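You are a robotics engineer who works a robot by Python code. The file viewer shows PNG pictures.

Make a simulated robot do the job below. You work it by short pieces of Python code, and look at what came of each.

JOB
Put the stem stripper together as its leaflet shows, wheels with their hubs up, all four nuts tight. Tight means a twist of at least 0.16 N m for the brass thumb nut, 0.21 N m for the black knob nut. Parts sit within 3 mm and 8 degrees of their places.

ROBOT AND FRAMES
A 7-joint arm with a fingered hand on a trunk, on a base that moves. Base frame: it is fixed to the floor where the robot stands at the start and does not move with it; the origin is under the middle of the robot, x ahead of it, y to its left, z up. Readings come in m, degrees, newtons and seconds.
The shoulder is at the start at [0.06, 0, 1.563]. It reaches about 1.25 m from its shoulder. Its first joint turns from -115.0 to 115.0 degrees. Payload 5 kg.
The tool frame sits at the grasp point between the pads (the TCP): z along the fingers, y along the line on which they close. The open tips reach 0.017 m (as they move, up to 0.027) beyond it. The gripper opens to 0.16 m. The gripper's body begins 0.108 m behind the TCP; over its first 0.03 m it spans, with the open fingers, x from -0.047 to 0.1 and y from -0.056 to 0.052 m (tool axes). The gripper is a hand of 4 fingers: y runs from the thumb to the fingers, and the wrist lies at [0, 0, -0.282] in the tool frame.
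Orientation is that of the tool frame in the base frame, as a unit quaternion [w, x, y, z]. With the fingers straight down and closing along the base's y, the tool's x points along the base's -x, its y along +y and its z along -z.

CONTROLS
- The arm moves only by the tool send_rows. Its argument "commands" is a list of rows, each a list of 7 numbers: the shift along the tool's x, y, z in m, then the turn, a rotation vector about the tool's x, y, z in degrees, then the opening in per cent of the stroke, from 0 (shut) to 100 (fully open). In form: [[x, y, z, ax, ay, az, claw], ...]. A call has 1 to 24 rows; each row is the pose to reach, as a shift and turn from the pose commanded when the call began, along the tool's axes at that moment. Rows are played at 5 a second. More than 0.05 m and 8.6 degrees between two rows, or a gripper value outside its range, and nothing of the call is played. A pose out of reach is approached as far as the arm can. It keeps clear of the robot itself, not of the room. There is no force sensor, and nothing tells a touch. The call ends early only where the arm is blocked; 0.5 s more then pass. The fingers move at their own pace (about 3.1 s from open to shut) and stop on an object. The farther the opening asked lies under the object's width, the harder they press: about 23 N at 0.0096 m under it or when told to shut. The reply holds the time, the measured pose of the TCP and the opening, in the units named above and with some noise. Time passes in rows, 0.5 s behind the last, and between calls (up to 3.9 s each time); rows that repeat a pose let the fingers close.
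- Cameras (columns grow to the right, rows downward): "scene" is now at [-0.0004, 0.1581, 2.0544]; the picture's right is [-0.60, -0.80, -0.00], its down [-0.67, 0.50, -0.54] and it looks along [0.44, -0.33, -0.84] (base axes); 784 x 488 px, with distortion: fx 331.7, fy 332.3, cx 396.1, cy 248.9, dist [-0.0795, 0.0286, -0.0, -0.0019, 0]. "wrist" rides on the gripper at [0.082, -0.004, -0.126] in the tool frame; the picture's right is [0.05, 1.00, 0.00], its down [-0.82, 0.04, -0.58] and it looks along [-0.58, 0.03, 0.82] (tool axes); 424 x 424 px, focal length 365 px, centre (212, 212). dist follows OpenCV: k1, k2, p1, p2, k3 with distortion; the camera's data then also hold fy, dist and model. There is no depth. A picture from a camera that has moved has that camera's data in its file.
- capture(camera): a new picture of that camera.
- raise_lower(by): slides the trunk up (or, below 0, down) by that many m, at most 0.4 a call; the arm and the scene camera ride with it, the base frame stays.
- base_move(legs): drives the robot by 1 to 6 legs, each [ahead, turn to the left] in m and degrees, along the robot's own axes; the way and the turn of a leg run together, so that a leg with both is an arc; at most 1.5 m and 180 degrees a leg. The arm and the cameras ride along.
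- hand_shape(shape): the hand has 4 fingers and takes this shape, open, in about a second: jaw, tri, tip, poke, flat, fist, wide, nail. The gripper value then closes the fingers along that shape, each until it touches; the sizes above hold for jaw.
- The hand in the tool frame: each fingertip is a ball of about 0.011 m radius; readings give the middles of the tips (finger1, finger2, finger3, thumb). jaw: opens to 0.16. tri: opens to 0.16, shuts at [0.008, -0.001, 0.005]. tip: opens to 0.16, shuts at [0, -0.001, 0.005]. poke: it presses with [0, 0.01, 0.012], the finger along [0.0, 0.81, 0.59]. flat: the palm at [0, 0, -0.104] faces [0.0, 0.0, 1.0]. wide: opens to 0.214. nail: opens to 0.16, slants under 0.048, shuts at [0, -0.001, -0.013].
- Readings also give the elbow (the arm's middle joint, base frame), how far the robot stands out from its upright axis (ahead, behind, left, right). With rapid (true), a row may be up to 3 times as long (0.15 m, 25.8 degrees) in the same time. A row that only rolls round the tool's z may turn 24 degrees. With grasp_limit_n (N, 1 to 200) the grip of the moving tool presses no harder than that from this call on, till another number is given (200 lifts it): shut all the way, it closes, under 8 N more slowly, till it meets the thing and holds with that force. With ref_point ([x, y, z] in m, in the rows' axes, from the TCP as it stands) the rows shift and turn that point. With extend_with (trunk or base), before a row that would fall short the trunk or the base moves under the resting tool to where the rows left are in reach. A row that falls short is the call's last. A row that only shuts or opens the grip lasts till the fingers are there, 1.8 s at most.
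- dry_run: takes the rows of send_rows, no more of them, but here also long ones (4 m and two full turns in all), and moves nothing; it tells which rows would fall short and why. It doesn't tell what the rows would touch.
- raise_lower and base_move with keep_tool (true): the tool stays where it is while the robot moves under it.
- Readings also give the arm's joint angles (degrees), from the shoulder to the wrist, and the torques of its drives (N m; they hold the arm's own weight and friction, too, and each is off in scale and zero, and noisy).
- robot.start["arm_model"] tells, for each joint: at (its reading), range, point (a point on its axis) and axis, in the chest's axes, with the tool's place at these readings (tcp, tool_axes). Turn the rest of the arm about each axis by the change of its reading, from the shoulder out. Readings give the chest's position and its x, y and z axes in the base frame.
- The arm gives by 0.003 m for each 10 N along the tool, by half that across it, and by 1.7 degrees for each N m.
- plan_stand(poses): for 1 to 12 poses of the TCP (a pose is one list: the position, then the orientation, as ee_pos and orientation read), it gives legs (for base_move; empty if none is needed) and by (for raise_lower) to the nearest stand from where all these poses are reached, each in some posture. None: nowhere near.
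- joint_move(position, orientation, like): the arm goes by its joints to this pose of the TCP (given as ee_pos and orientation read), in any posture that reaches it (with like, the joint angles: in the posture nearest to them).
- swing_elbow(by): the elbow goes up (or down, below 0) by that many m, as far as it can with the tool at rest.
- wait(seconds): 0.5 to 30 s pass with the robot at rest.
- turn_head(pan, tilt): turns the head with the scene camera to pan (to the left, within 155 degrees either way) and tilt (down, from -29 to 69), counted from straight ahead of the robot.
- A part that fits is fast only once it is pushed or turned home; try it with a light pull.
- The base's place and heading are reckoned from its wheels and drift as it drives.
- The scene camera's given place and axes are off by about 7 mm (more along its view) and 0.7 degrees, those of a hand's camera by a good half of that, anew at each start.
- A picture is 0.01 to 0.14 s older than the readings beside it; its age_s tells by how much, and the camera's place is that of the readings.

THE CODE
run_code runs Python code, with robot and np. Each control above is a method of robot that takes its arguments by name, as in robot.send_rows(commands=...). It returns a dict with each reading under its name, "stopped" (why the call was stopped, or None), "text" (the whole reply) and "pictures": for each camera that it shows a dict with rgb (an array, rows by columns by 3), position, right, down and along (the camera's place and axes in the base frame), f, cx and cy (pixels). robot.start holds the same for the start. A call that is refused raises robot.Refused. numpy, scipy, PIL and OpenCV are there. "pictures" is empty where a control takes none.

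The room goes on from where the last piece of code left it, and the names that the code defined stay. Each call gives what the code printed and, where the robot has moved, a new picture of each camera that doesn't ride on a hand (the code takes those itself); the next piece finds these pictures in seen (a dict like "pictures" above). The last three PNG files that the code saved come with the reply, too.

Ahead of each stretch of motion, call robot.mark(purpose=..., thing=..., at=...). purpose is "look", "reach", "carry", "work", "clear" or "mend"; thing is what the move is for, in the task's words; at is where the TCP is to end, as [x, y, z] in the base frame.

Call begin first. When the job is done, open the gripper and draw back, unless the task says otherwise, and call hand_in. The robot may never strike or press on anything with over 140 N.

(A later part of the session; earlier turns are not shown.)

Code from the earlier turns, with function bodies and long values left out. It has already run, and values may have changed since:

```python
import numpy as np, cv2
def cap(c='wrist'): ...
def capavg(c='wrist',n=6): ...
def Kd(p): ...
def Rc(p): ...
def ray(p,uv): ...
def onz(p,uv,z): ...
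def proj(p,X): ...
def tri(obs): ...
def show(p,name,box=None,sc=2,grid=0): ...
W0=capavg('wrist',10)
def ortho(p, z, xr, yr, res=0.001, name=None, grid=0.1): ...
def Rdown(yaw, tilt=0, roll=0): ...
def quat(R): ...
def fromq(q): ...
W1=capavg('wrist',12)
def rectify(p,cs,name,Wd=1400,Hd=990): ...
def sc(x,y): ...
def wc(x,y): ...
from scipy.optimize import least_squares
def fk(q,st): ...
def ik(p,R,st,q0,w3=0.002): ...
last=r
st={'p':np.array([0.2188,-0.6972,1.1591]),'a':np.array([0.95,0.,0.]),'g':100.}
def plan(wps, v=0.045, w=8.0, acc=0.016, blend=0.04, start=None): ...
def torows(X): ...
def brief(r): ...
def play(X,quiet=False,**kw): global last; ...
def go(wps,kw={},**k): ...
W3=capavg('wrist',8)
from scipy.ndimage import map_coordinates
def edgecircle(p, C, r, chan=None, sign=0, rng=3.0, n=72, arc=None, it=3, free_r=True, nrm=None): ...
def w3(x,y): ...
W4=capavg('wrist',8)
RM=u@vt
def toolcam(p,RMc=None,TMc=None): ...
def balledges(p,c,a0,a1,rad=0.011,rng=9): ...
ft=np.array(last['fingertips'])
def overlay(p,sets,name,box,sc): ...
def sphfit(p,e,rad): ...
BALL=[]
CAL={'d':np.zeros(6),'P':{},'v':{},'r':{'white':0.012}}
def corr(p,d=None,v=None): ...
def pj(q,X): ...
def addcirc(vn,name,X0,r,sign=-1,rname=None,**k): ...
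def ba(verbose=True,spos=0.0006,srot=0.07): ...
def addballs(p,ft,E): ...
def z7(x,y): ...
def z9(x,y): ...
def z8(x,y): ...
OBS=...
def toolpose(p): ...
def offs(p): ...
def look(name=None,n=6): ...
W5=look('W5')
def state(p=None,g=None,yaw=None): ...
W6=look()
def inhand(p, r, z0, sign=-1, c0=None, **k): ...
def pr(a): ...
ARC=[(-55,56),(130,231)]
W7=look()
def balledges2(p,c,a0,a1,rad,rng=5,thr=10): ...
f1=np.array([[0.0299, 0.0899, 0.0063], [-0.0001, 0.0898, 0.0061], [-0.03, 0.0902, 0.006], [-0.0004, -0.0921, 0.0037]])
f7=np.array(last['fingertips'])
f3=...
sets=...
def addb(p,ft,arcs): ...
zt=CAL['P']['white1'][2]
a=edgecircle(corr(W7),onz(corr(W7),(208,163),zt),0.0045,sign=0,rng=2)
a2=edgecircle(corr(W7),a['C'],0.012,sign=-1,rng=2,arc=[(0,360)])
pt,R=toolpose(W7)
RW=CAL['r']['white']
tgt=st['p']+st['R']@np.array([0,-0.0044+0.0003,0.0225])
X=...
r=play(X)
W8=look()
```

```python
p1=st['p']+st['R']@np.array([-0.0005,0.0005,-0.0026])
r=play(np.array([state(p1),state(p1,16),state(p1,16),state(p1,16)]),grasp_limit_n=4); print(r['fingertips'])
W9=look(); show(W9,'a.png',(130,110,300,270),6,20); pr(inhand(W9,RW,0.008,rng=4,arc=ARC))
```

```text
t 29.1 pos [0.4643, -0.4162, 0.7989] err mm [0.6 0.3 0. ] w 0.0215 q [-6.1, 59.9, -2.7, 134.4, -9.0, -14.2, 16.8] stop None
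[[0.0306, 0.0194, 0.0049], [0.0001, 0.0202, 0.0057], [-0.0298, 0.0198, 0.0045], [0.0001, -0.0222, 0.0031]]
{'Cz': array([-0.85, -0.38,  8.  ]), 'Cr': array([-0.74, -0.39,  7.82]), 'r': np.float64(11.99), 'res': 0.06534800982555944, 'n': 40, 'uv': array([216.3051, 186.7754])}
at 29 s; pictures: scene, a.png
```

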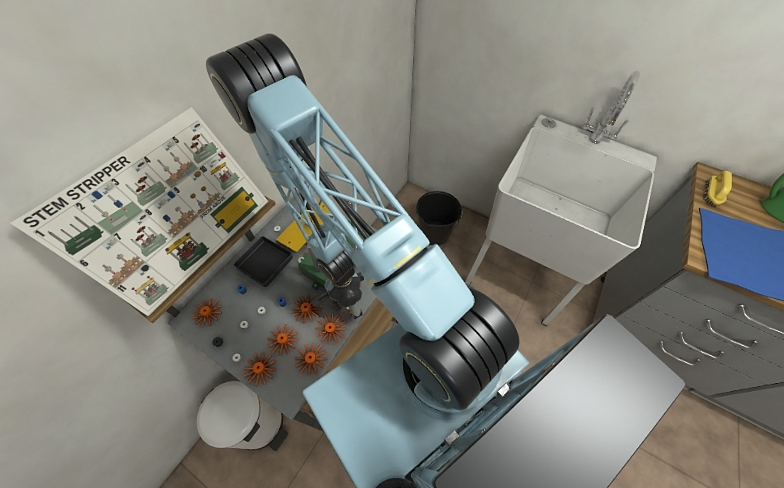

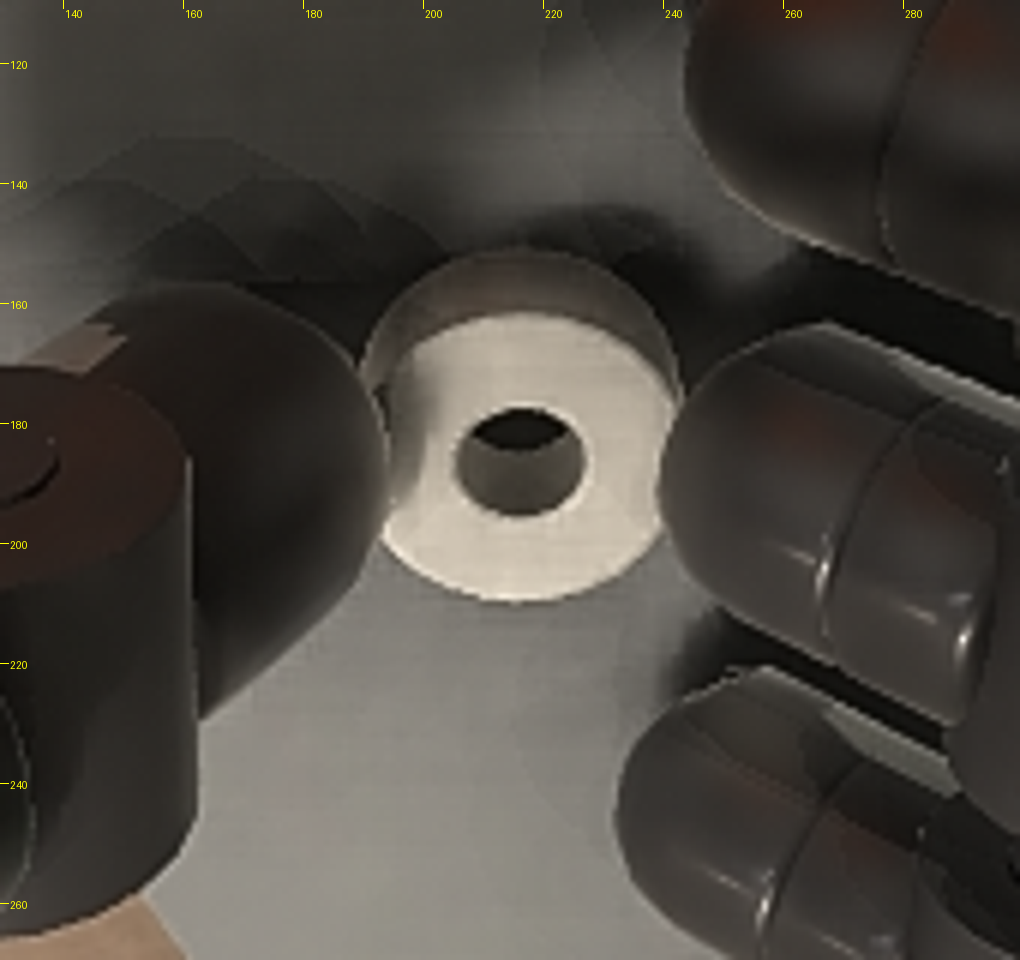

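```python
robot.mark(purpose='carry',thing='white spacer',at=[0.565,-0.567,0.88])
r=go([dict(d=[0,0,0.012],v=0.005)]); print(r['fingertips'])
W10=look(); show(W10,'a.png',(130,110,300,270),6,20); pr(inhand(W10,RW,0.008,rng=4,arc=ARC))
```

```text
t 30.1 pos [0.464, -0.4183, 0.8104] err mm [ 0.3 -1.8 -0.5] w 0.0181 q [-5.9, 58.3, -2.7, 135.2, -9.1, -13.6, 16.7] stop None
[[0.0302, 0.017, 0.0069], [0.0001, 0.0202, 0.0057], [-0.0309, 0.018, 0.0064], [0.0003, -0.0209, 0.004]]
{'Cz': array([-0.39, -0.14,  8.  ]), 'Cr': array([-1.42, -0.07,  9.7 ]), 'r': np.float64(11.82), 'res': 0.05521116699619584, 'n': 39, 'uv': array([216.925 , 185.8898])}
at 30 s; pictures: scene, a.png
```

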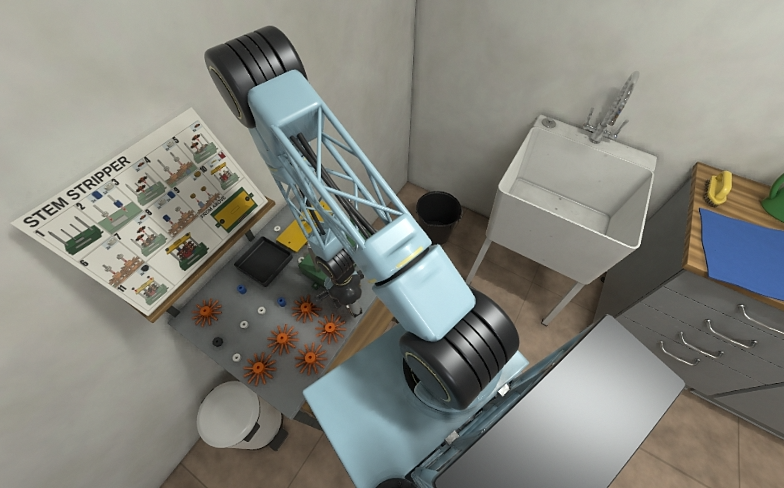

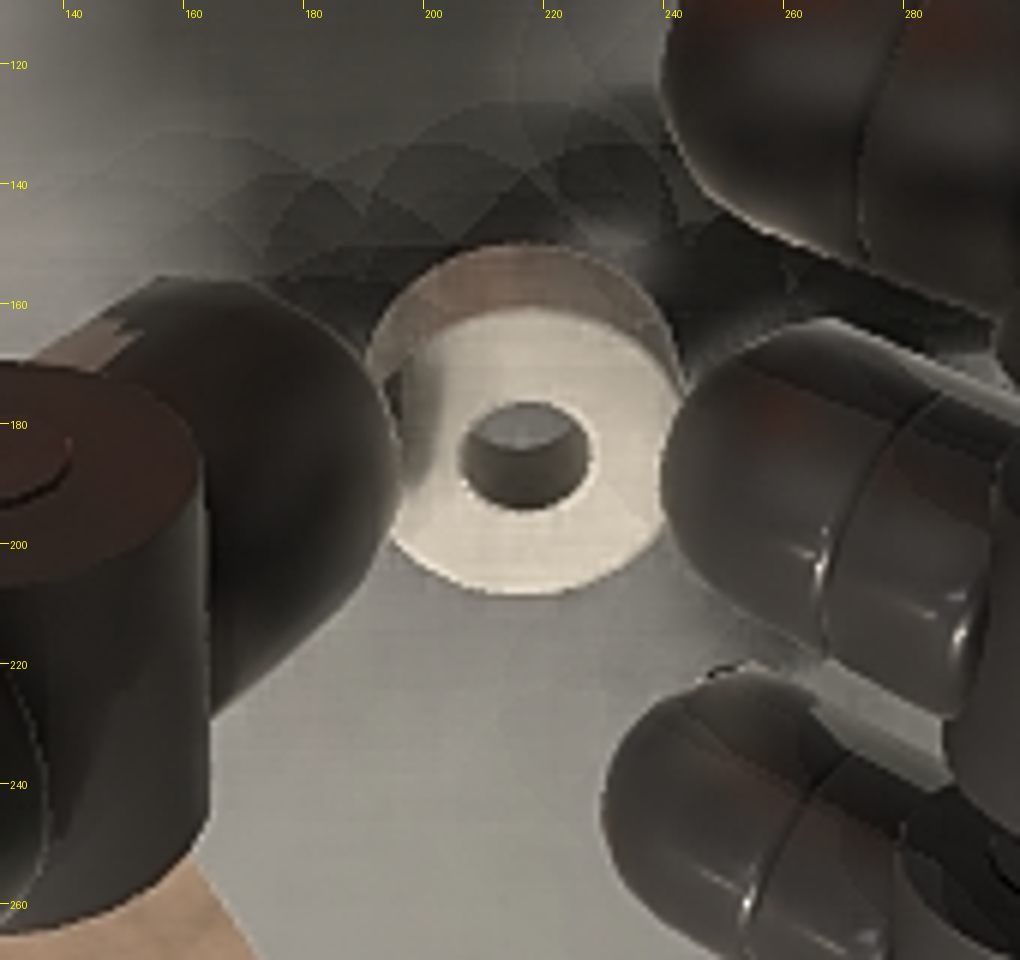

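```python
r=robot.wait(seconds=2); last=r; print(r['fingertips'],r['grip_width'],r['ee_pos'])
W11=look(); show(W11,'a.png',(130,110,300,270),6,20); pr(inhand(W11,RW,0.009,rng=4,arc=ARC)); print(offs(W10),offs(W11))
```

```text
[[0.0302, 0.017, 0.0069], [0.0001, 0.0202, 0.0057], [-0.0309, 0.018, 0.0064], [0.0003, -0.0209, 0.004]] 0.0181 [0.4638, -0.4182, 0.81]
{'Cz': array([-0.95, -0.08,  9.  ]), 'Cr': array([-1.09, -0.07,  9.25]), 'r': np.float64(11.95), 'res': 0.06040901753983415, 'n': 38, 'uv': array([216.9743, 185.7991])}
(array([-0.0001, -0.0015,  0.0004]), array([-0.0023,  0.1912,  0.0308])) (array([-0.0003, -0.0015,  0.0001]), array([0.0383, 0.2341, 0.0317]))
at 32 s; pictures: scene, a.png
```

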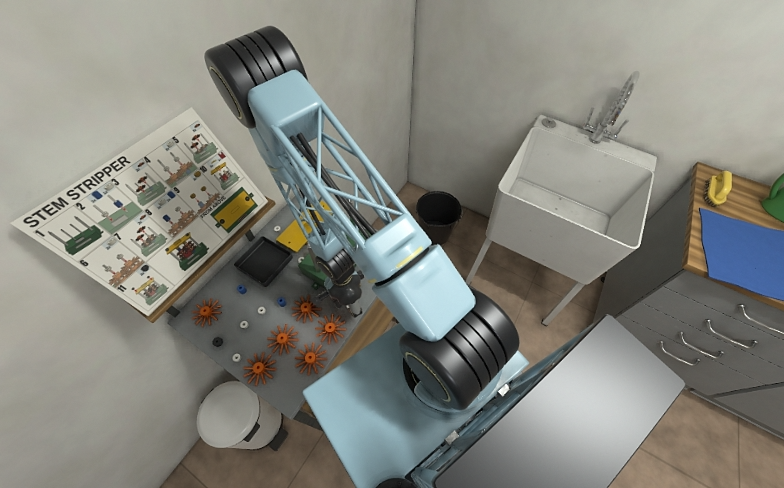

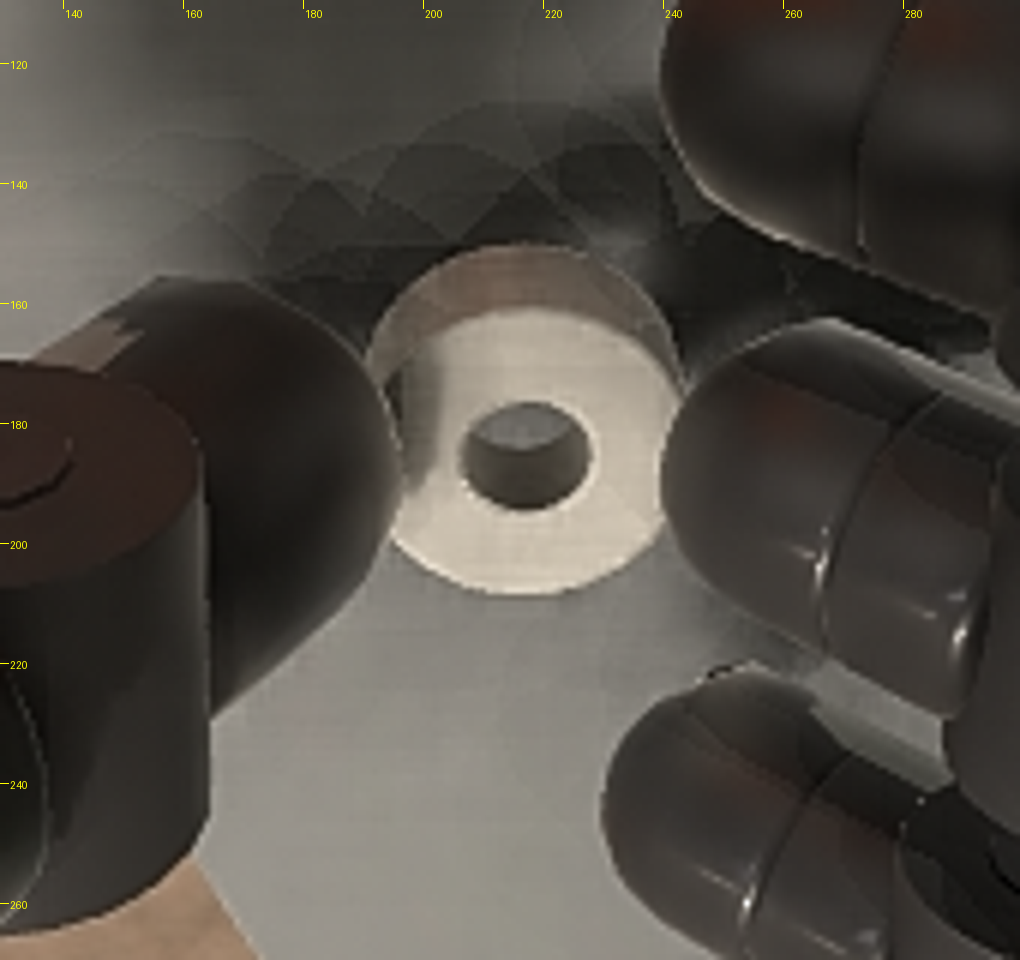

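```python
HC=np.array([-0.001,-0.0001,0.009])
sh=CAL['P']['shL']; t=np.r_[sh[:2],0]-np.r_[(st['R']@HC)[:2],0]
r=go([dict(p=[0.468,-0.425,1.05],b=0.07),dict(p=t+[0,0,1.055],b=0.02),dict(p=t+[0,0,1.025],v=0.012)],v=0.035,acc=0.012)
W12=look('W12'); print(offs(W12)); pr(inhand(W12,RW,0.009,rng=4,arc=ARC))
P=CAL['P']; overlay(W12,[(proj(corr(W12),[P['shL'],P['shR'],P['postR']]),(255,0,0))],'w.png',(0,0,424,424),3)
```

```text
t 35.5 pos [0.565, -0.5659, 1.022] err mm [-0.3  0.4 -3. ] w 0.0172 q [7.7, 35.7, 7.1, 119.5, -9.9, 25.6, 10.4] stop None
(array([ 0.0001, -0.0009, -0.0014]), array([0.1303, 0.3351, 0.0872]))
{'Cz': array([-1.05, -0.4 ,  9.  ]), 'Cr': array([-2.81, -0.29, 11.93]), 'r': np.float64(11.72), 'res': 0.045156701474440356, 'n': 33, 'uv': array([216.2244, 185.9596])}
at 36 s; pictures: scene, w.png
```

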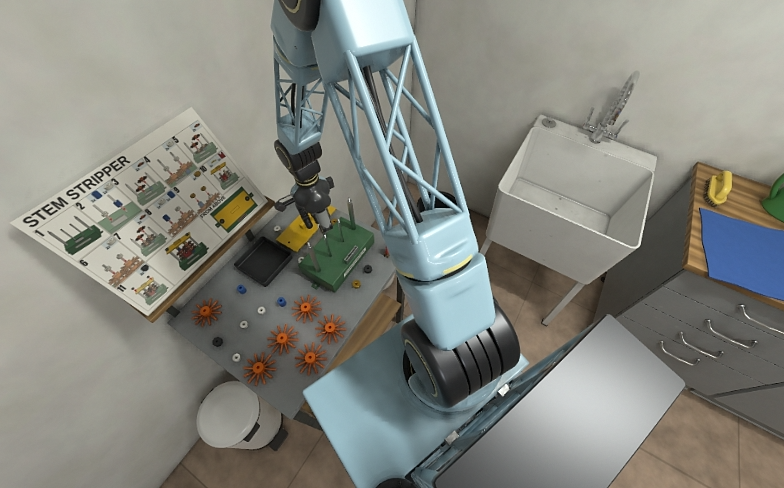

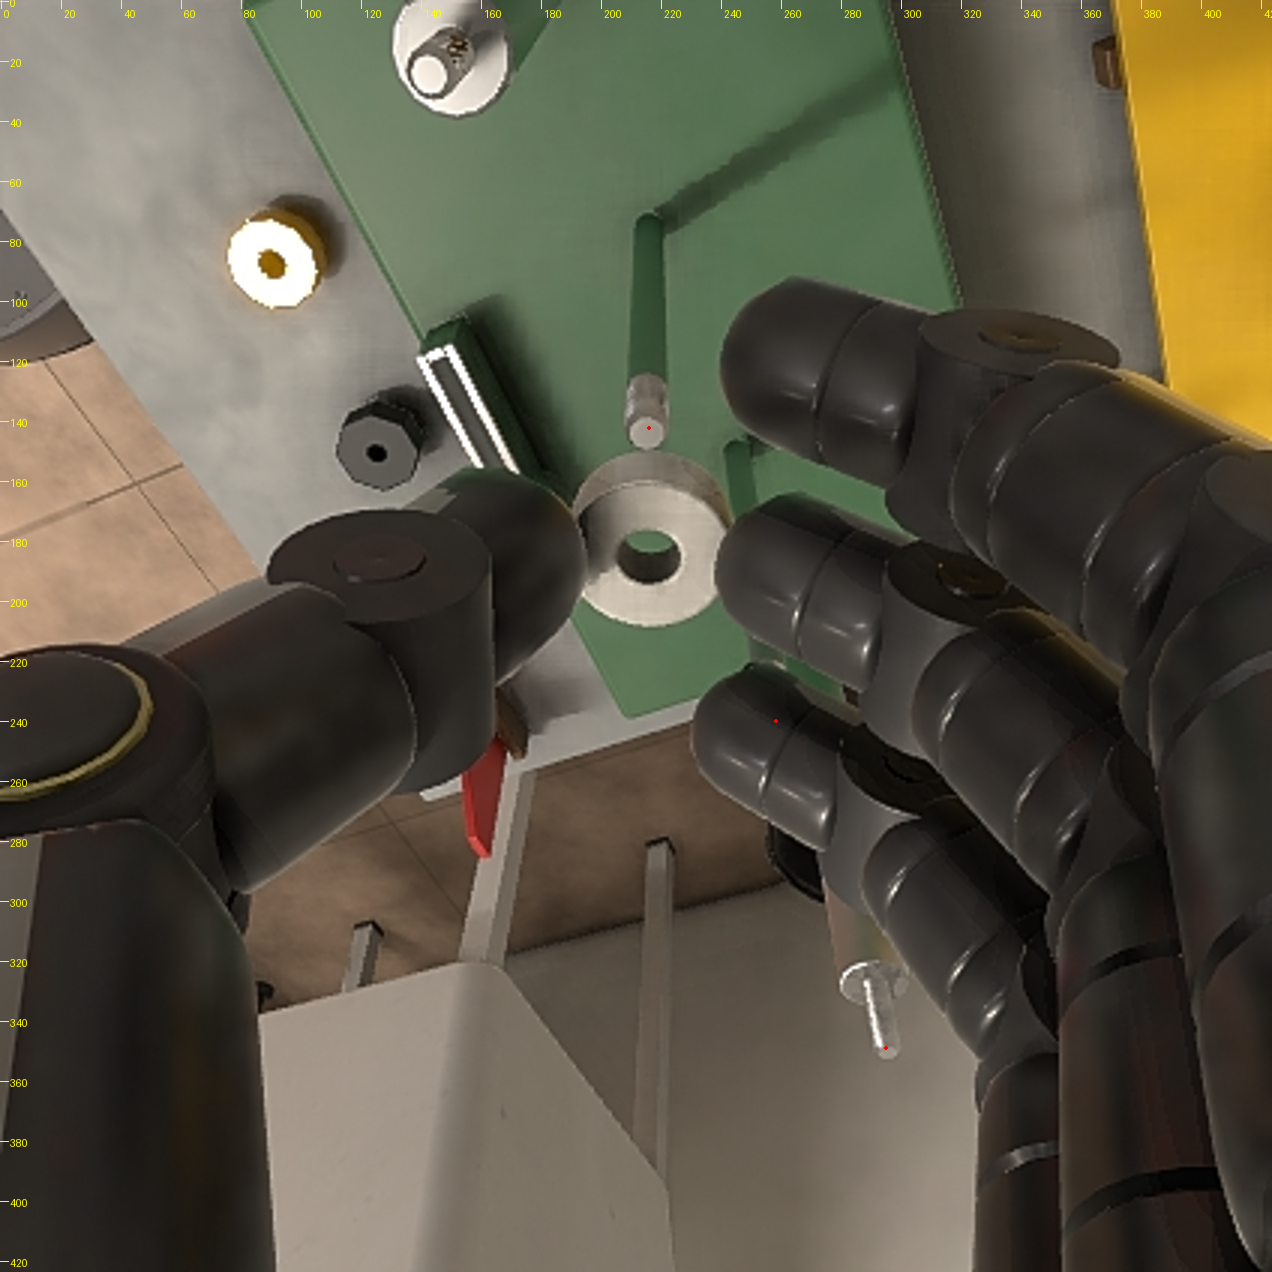

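```python
show(W12,'a.png',(180,115,255,215),12,10)
show(W12,'b.png',(70,0,250,175),7,10)
show(W12,'w.png',(270,310,320,360),12,10)
```

```text
at 36 s; pictures: a.png, b.png, w.png
```

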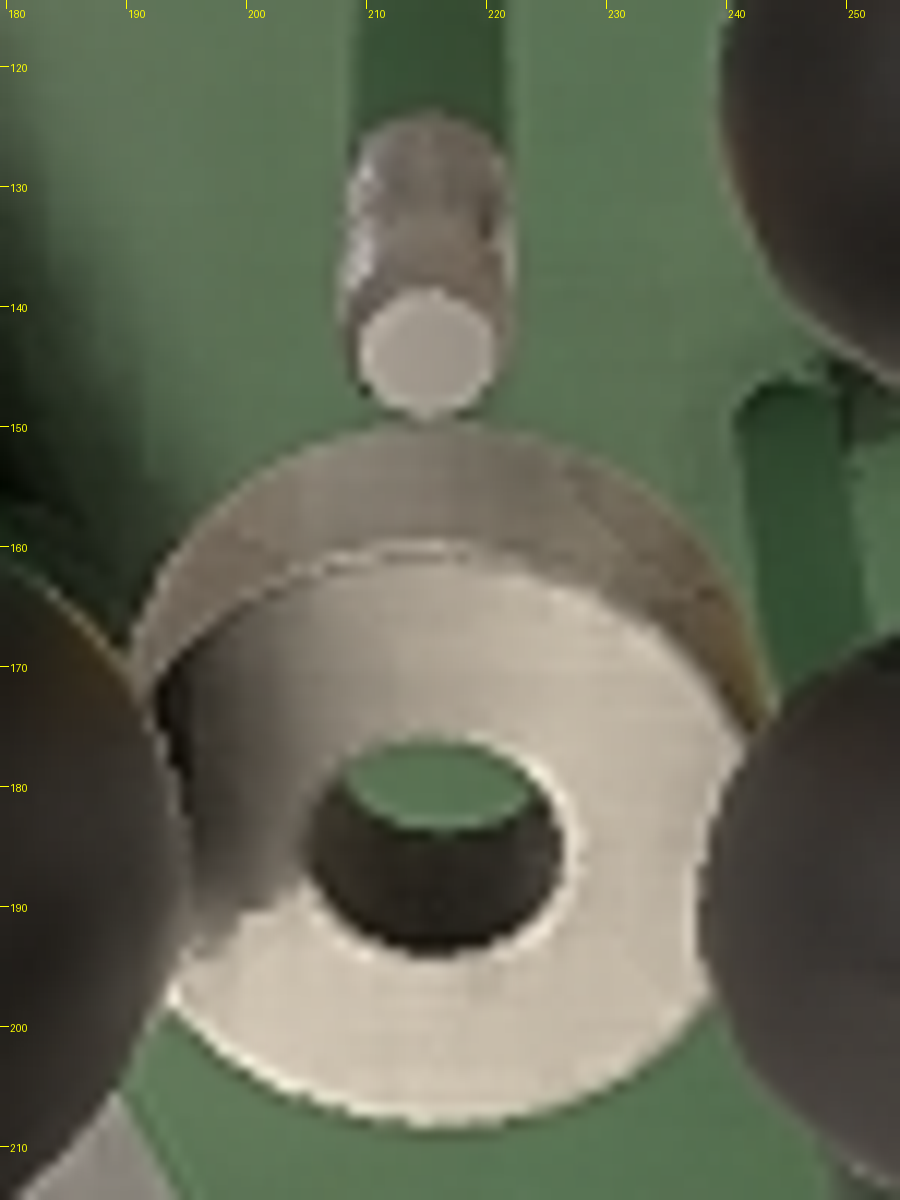

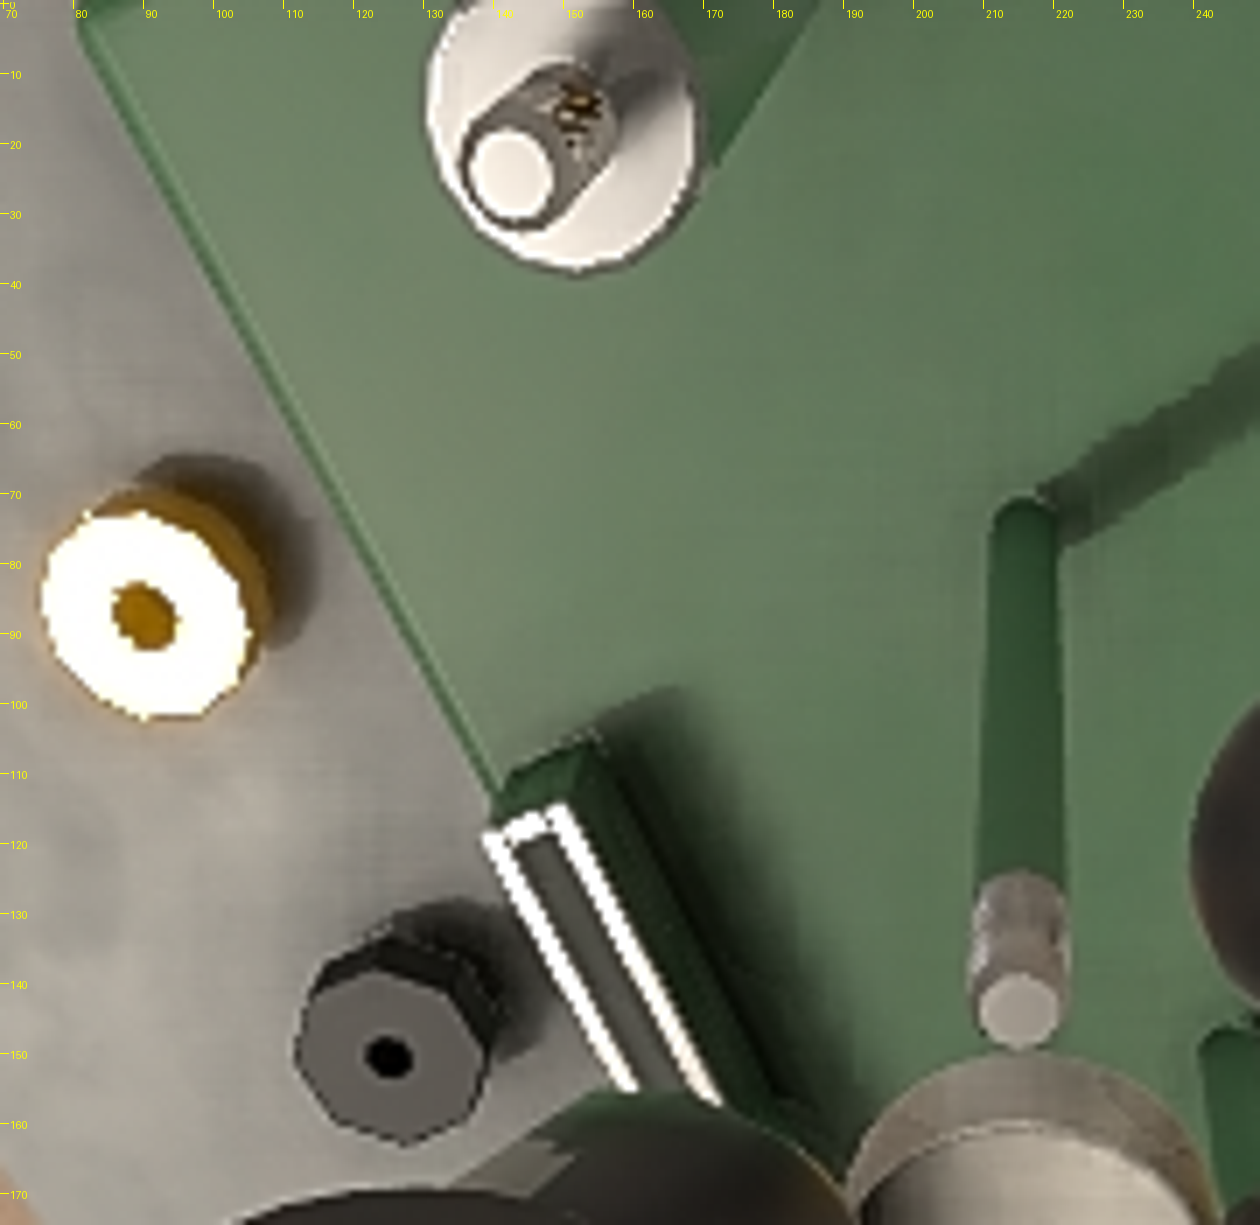

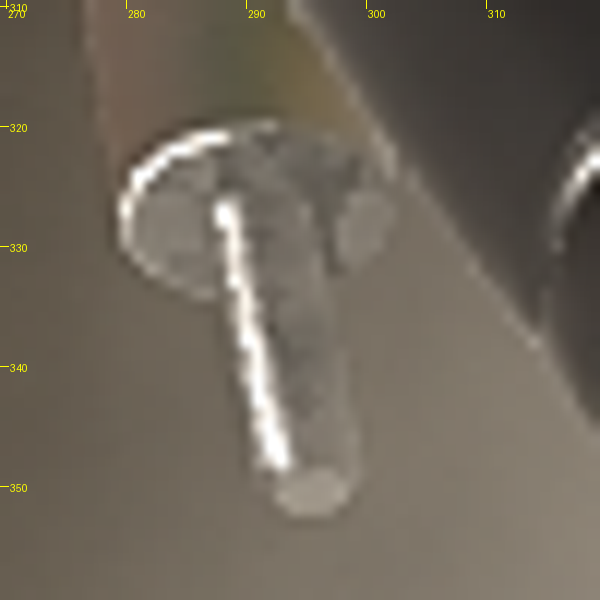

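```python
a=addcirc('W12','shL',onz(corr(W12),(215.1,143.7),0.9712),0.003,rng=1.5); pr(a)
a=addcirc('W12','postL',onz(corr(W12),(142.4,24.2),1.007),0.002,rng=1.5); pr(a)
OBS+=[('W12','postR',np.array([295.4,350.4]),0.3),('W12','brass1',np.array([90.2,87.5]),0.3),('W12','knob1',np.array([124.9,150.4]),0.3),('W1','postL',np.array(wc(1015,1122)),0.6)]
ba(spos=0.0009)
def intool(p,uv,z,vn=None):
    q=corr(p,v=CAL['v'].get(vn)); X=onz(q,uv,z); tc=corr(toolcam(p))
    return Rc(tc)@(Rc(q).T@(X-q['position']))+tc['position']
P=CAL['P']
print('shaft in tool',intool(W12,OBS[-6][2],P['shL'][2],'W12'))
h=inhand(W12,0.0045,0.010,sign=1,rng=2,c0=[-0.0015,-0.0003],arc=[(100,270)]); pr(h)
h=inhand(W12,RW,0.010,sign=-1,rng=2,c0=[-0.0015,-0.0003],arc=[(130,231),(-60,0)]); pr(h)
d=P['postL']-P['postR']; print(np.linalg.norm(d),np.degrees(np.arctan2(d[1],d[0]))-90,(P['postL']+P['postR'])/2,(P['shL']+P['shR'])/2,np.linalg.norm(P['shL']-P['shR']))
```

```text
{'C': array([ 563.57, -567.43,  971.2 ]), 'r': np.float64(3.0), 'uv': array([215.1317, 144.0094]), 'res': 0.05893808535612985, 'n': 72}
{'C': array([ 588.03, -504.88, 1007.  ]), 'r': np.float64(2.04), 'uv': array([142.5941,  24.5294]), 'res': 0.03393141970929364, 'n': 72}
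mount mm [-0.79 -1.84 -2.18] deg [ 0.04 -0.21 -0.18] sd [0.3 0.4 0.4] rms 0.33 {'white': np.float64(0.01196230186604795)}
brass1 [ 0.4612 -0.5     0.7955] [0.6 0.6 1.1]
cBR [ 0.8005 -0.8905  0.7801] [2.3 2.  1.4]
cFR [ 0.2999 -0.6936  0.7801] [1.  1.2 1.4]
covR [ 0.6719 -0.8126  0.7988] [1.5 1.4 1.6]
knob1 [ 0.4343 -0.5641  0.7986] [0.6 0.6 1.1]
postL [ 0.5886 -0.5047  1.0077] [0.6 0.6 0.8]
postR [ 0.5131 -0.696   1.0076] [0.7 0.8 0.7]
shL [ 0.5642 -0.5669  0.9717] [0.6 0.6 0.7]
shR [ 0.5378 -0.6339  0.9718] [0.7 0.7 0.7]
wheelA [ 0.605  -0.3837  0.801 ] [1.1 0.7 1.8]
white1 [ 0.4653 -0.4185  0.7911] [0.5 0.6 1. ]
white2 [ 0.8201 -0.68    0.7911] [1.3 1.2 1.1]
W1 [ 0.2 -0.1  0.8] [-0.   -0.01  0.01]
W3 [-0.5  0.3 -0.5] [ 0.02 -0.01 -0.02]
W4 [-0.2  0.5  0.1] [ 0.03 -0.01 -0.01]
W5 [ 0.2 -1.1  0.2] [-0.02 -0.    0.01]
W12 [ 0.2  0.2 -0.6] [-0.01  0.   -0.01]
shaft in tool [-0.0008 -0.0008  0.0513]
{'Cz': array([-1.18, -0.55, 10.  ]), 'Cr': array([ 2.33, -0.77,  4.15]), 'r': np.float64(4.7), 'res': 0.04721493984521105, 'n': 34, 'uv': array([215.8853, 185.0884])}
{'Cz': array([-1.61, -0.38, 10.  ]), 'Cr': array([-2.71, -0.31, 11.82]), 'r': np.float64(11.82), 'res': 0.047686583468240645, 'n': 31, 'uv': array([216.2093, 185.9399])}
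0.20564858557803412 -21.528549332722335 [ 0.5509 -0.6004  1.0077] [ 0.551  -0.6004  0.9718] 0.07204092813126696
at 36 s; pictures: none, as the robot has not moved
```

```python
TH=np.radians(-21.53); N=np.array([np.cos(TH),np.sin(TH),0]); L=np.array([-np.sin(TH),np.cos(TH),0]); YN=-21.53
d=st['R']@np.array([0.0005,-0.0004,0.028])
r=go([dict(d=d,v=0.012)],acc=0.008)
W13=look(); print(offs(W13))
P=CAL['P']; ZB=0.841
overlay(W13,[(proj(corr(W13),[P['shL'],P['shR'],P['postR'],P['postL'],np.r_[P['shL'][:2],ZB],P['knob1'],P['brass1']]),(255,0,0))],'w.png',(0,0,424,424),3)
show(W13,'a.png',(180,115,255,215),12,10)
```

```text
t 36.6 pos [0.5658, -0.5671, 0.9964] err mm [ 0.4 -1.5 -0.6] w 0.0172 q [6.8, 38.6, 6.2, 119.2, -10.4, 22.9, 10.9] stop None
(array([ 0.0014, -0.0002, -0.0007]), array([0.0488, 0.2951, 0.094 ]))
at 37 s; pictures: scene, w.png, a.png
```

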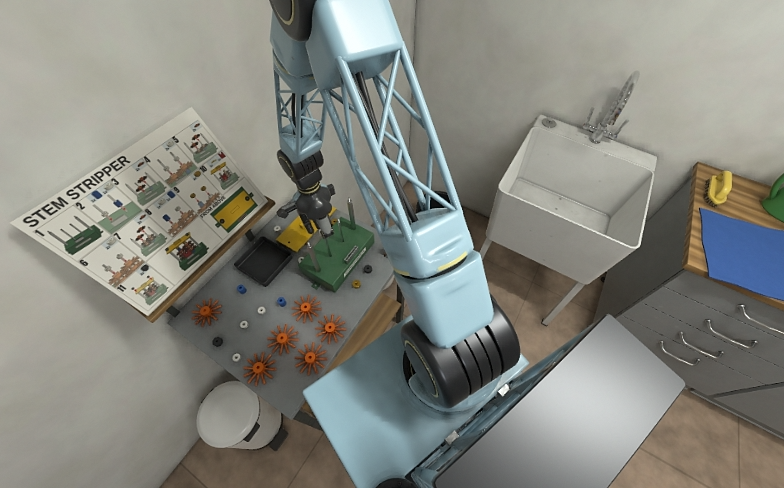

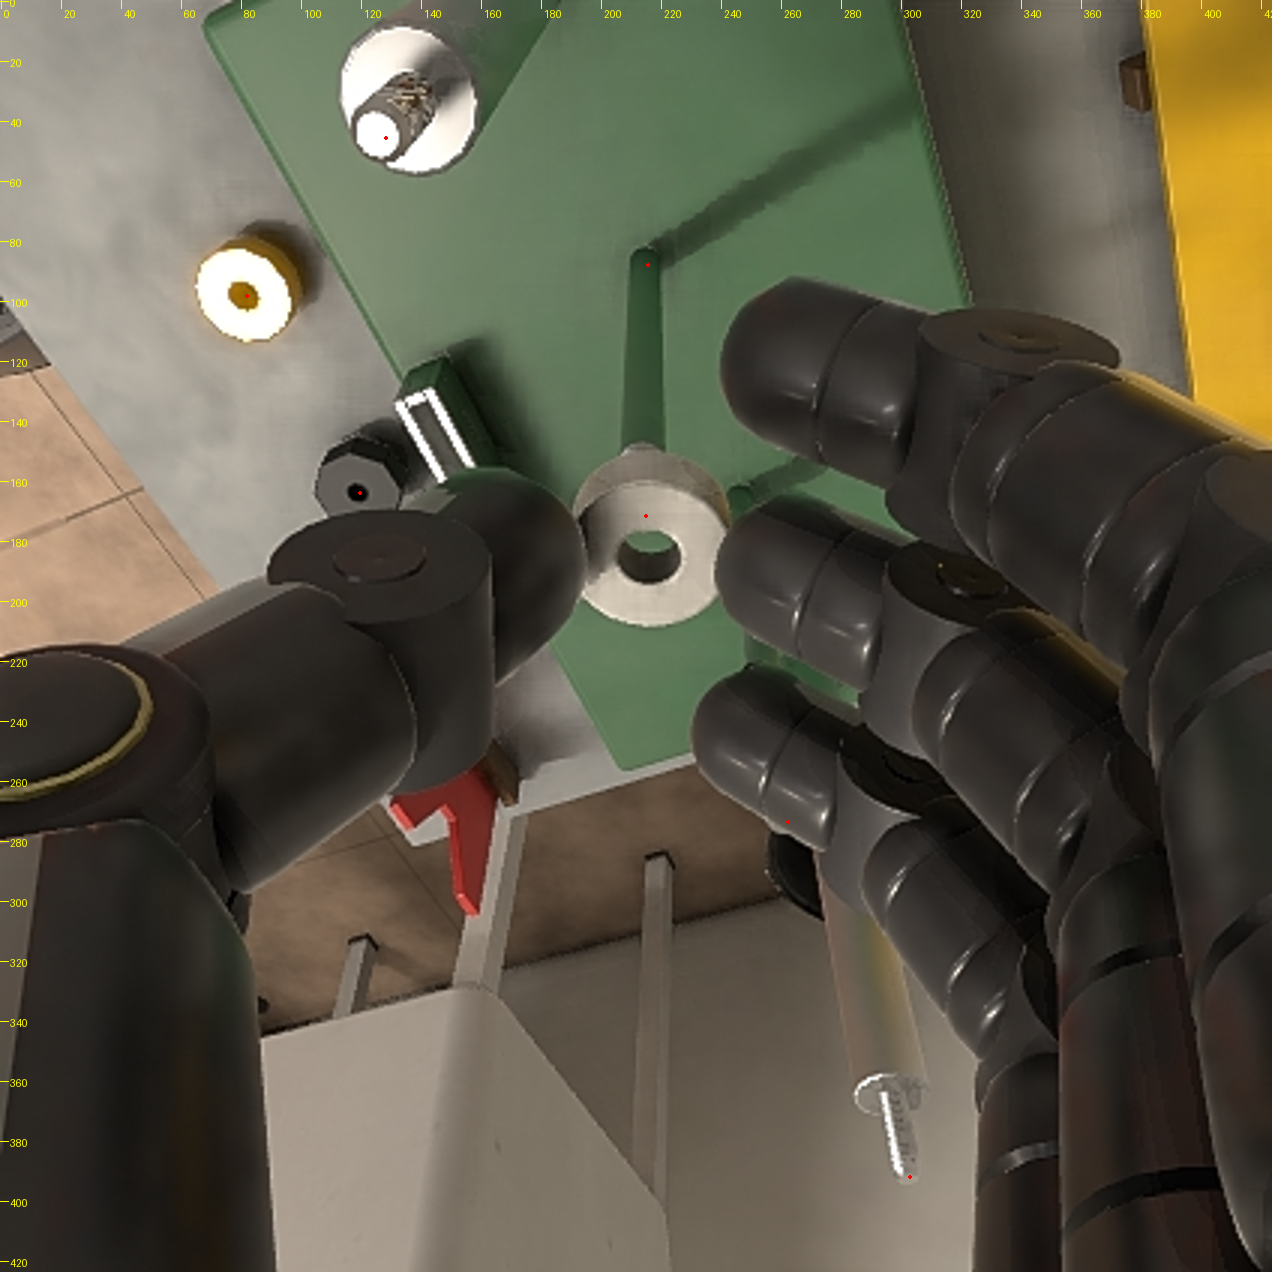

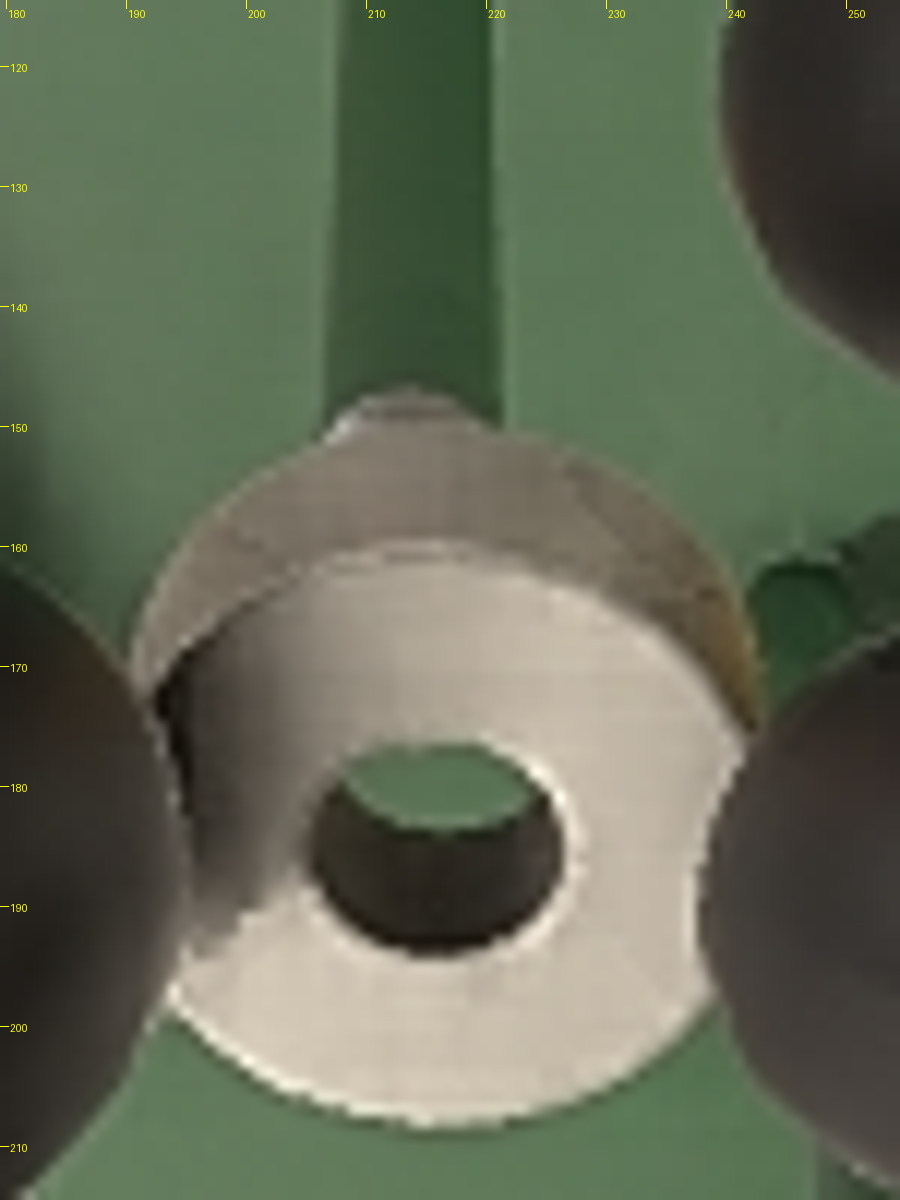

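```python
def shaftline(p,xy,zs,rad=0.0039,rng=5,q=None):
    # centre pixels of a vertical rod from its two edges
    q=q or corr(p); im=p['rgb'].astype(np.float32); out=[]
    for z in zs:
        C=np.r_[xy[:2],z]; v=C-q['position']; t=np.array([-v[1],v[0],0]); t/=np.linalg.norm(t)
        a,b=proj(q,[C-rad*t,C+rad*t]); n=(b-a)/np.linalg.norm(b-a); w=np.linalg.norm(b-a); c=(a+b)/2
        s=np.arange(-w/2-rng-2,w/2+rng+2,0.1); Q=c+s[:,None]*n
        val=lambda Q:np.stack([map_coordinates(im[...,k],[Q[:,1],Q[:,0]],order=1) for k in range(3)],1)
        g=np.linalg.norm(val(Q+.7*n)-val(Q-.7*n),axis=1); best=(0,0,0)
        for ww in np.arange(w-1.2,w+1.2,0.1):
            k=int(round(ww/0.1)); sc_=np.sqrt(g[:-k]*g[k:]); j=sc_.argmax()
            if sc_[j]>best[0]: best=(sc_[j],s[j]+ww/2,ww)
        out.append((z,c+best[1]*n,n,best[0],best[2]/w*rad,best[1]))
    return out
def localize(p,pts,lines=(),spos=0.001,srot=0.05):
    def f(v):
        q=corr(p,v=v); o=[(pj(q,X)-uv)/s for X,uv,s in pts]
        for xy,Ls in lines: o.append([(pj(q,np.r_[xy[:2],z])-uv)@n/(0.25*np.sqrt(len(Ls)/2)) for z,uv,n,*_ in Ls])
        return np.concatenate(o+[v[:3]/spos,v[3:]/np.radians(srot)])
    so=least_squares(f,np.zeros(6),x_scale=1e-3,loss='soft_l1',f_scale=1.5); return so.x,so.fun[:-6]
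def w2tool(p,X,v=None):
    q=corr(p,v=v); tc=corr(toolcam(p)); return Rc(tc)@(Rc(q).T@(np.array(X)-q['position']))+tc['position']
Ls=shaftline(W13,P['shL'],np.linspace(0.86,0.94,8)); print([(round(l[5],1),round(l[4]*2000,1),int(l[3])) for l in Ls])
a=edgecircle(corr(W13),onz(corr(W13),(125.5,44.5),P['postL'][2]),0.002,sign=-1,rng=1.5)
v,res=localize(W13,[(P['postL'],a['uv'],0.25),(P['knob1'],np.array([118.8,163.8]),0.4),(P['brass1'],np.array([80.5,98]),0.4),(P['postR'],np.array([302,392.5]),0.7)],[(P['shL'],Ls)])
print(v[:3]*1000,np.degrees(v[3:]),res.round(1)); print(w2tool(W13,P['shL'],v)*1000)
Ls=shaftline(W12,P['shL'],np.linspace(0.86,0.94,8)); print([(round(l[5],1),round(l[4]*2000,1),int(l[3])) for l in Ls])
```

```text
[(np.float64(-1.1), np.float64(7.9), 66), (np.float64(-1.1), np.float64(7.7), 67), (np.float64(-0.8), np.float64(7.8), 74), (np.float64(-0.9), np.float64(7.7), 72), (np.float64(-1.2), np.float64(7.9), 72), (np.float64(-1.0), np.float64(7.7), 68), (np.float64(-1.1), np.float64(7.6), 50), (np.float64(-1.0), np.float64(7.9), 59)]
[ 0.16   -0.7388 -0.6553] [-0.0061 -0.0038 -0.0064] [ 0.1  0.  -0.7 -0.   0.9 -0.1  0.   0.1  0.4  0.2 -0.3 -0.3  0.2 -0.2 -0.1 -0.4]
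[-2.1746 -1.5562 23.9741]
[(np.float64(-0.0), np.float64(7.8), 79), (np.float64(-0.0), np.float64(7.5), 72), (np.float64(0.3), np.float64(7.7), 64), (np.float64(0.2), np.float64(7.8), 61), (np.float64(-0.0), np.float64(7.9), 67), (np.float64(-0.0), np.float64(7.5), 69), (np.float64(-0.0), np.float64(7.7), 61), (np.float64(-0.2), np.float64(7.8), 50)]
at 37 s; pictures: none, as the robot has not moved
```

```python
def loc_auto(p,shafts=('shL',),zs=np.linspace(0.86,0.94,8),posts=('postL',),extra=(),verbose=True):
    P=CAL['P']; pts=list(extra); lines=[]
    for n in posts:
        best=None
        for dx in (-.0015,0,.0015):
            for dy in (-.0015,0,.0015):
                try: a=edgecircle(corr(p),P[n]+[dx,dy,0],0.00203,sign=-1,rng=2.5,n=36)
                except Exception: continue
                sc_=abs(a['r']-0.00203)*1000+a['res']+(36-a['n'])*0.01
                if best is None or sc_<best[0]: best=(sc_,a)
        if best and best[0]<0.35: pts.append((P[n],best[1]['uv'],0.25))
        elif verbose: print('no',n,best and best[0])
    for n in shafts:
        Ls=shaftline(p,P[n],zs); m=np.median([l[5] for l in Ls]); Ls=[l for l in Ls if abs(l[5]-m)<0.8 and l[3]>12]
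        if len(Ls)>=2: lines.append((P[n],Ls))
    v,res=localize(p,pts,lines)
    if verbose: print('loc',len(pts),[len(l[1]) for l in lines],(v[:3]*1000).round(1),'res',np.abs(res).max().round(1))
    return v
r=go([dict(d=st['R']@np.array([-0.0009,-0.0011,0.002]),v=0.002)])
W14=look(); v=loc_auto(W14); print(w2tool(W14,P['shL'],v)*1000)
show(W14,'a.png',(180,115,255,215),8,10)
```

```text
t 37.3 pos [0.5648, -0.5659, 0.9955] err mm [ 0.8 -0.4  0.5] w 0.0172 q [6.9, 38.7, 6.1, 119.5, -10.4, 22.6, 10.9] stop None
loc 1 [8] [ 0.5 -0.2 -0.3] res 0.3
[-1.0849  0.3059 23.0648]
at 37 s; pictures: scene, a.png
```

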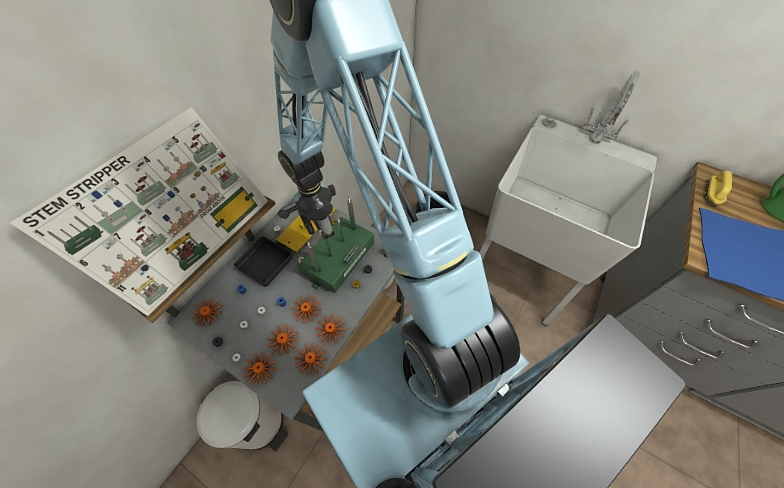

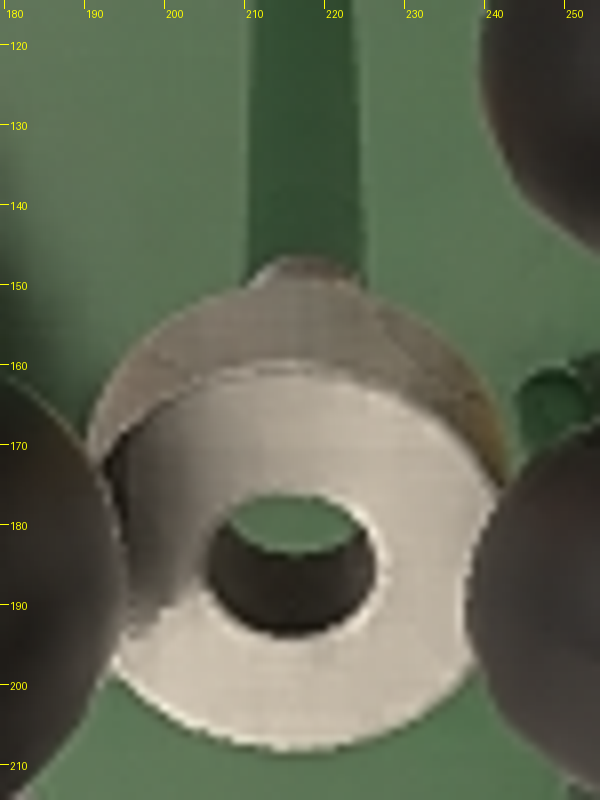

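```python
r=go([dict(d=st['R']@np.array([0.0001,0.0004,0.002]),v=0.003,b=0.001),dict(d=[0,0,-0.016],v=0.003)])
W15=look(); v=loc_auto(W15,zs=np.linspace(0.85,0.92,8)); print(w2tool(W15,P['shL'],v)*1000)
show(W15,'a.png',(180,115,255,215),8,10)
```

```text
t 39.1 pos [0.5646, -0.5668, 0.975] err mm [ 0.3 -1.1 -2. ] w 0.017 q [6.4, 40.6, 5.6, 119.1, -10.7, 20.9, 11.1] stop None
loc 1 [8] [-0.9  0.1 -0.5] res 0.4
[-1.0966 -0.3475  4.1823]
at 39 s; pictures: scene, a.png
```

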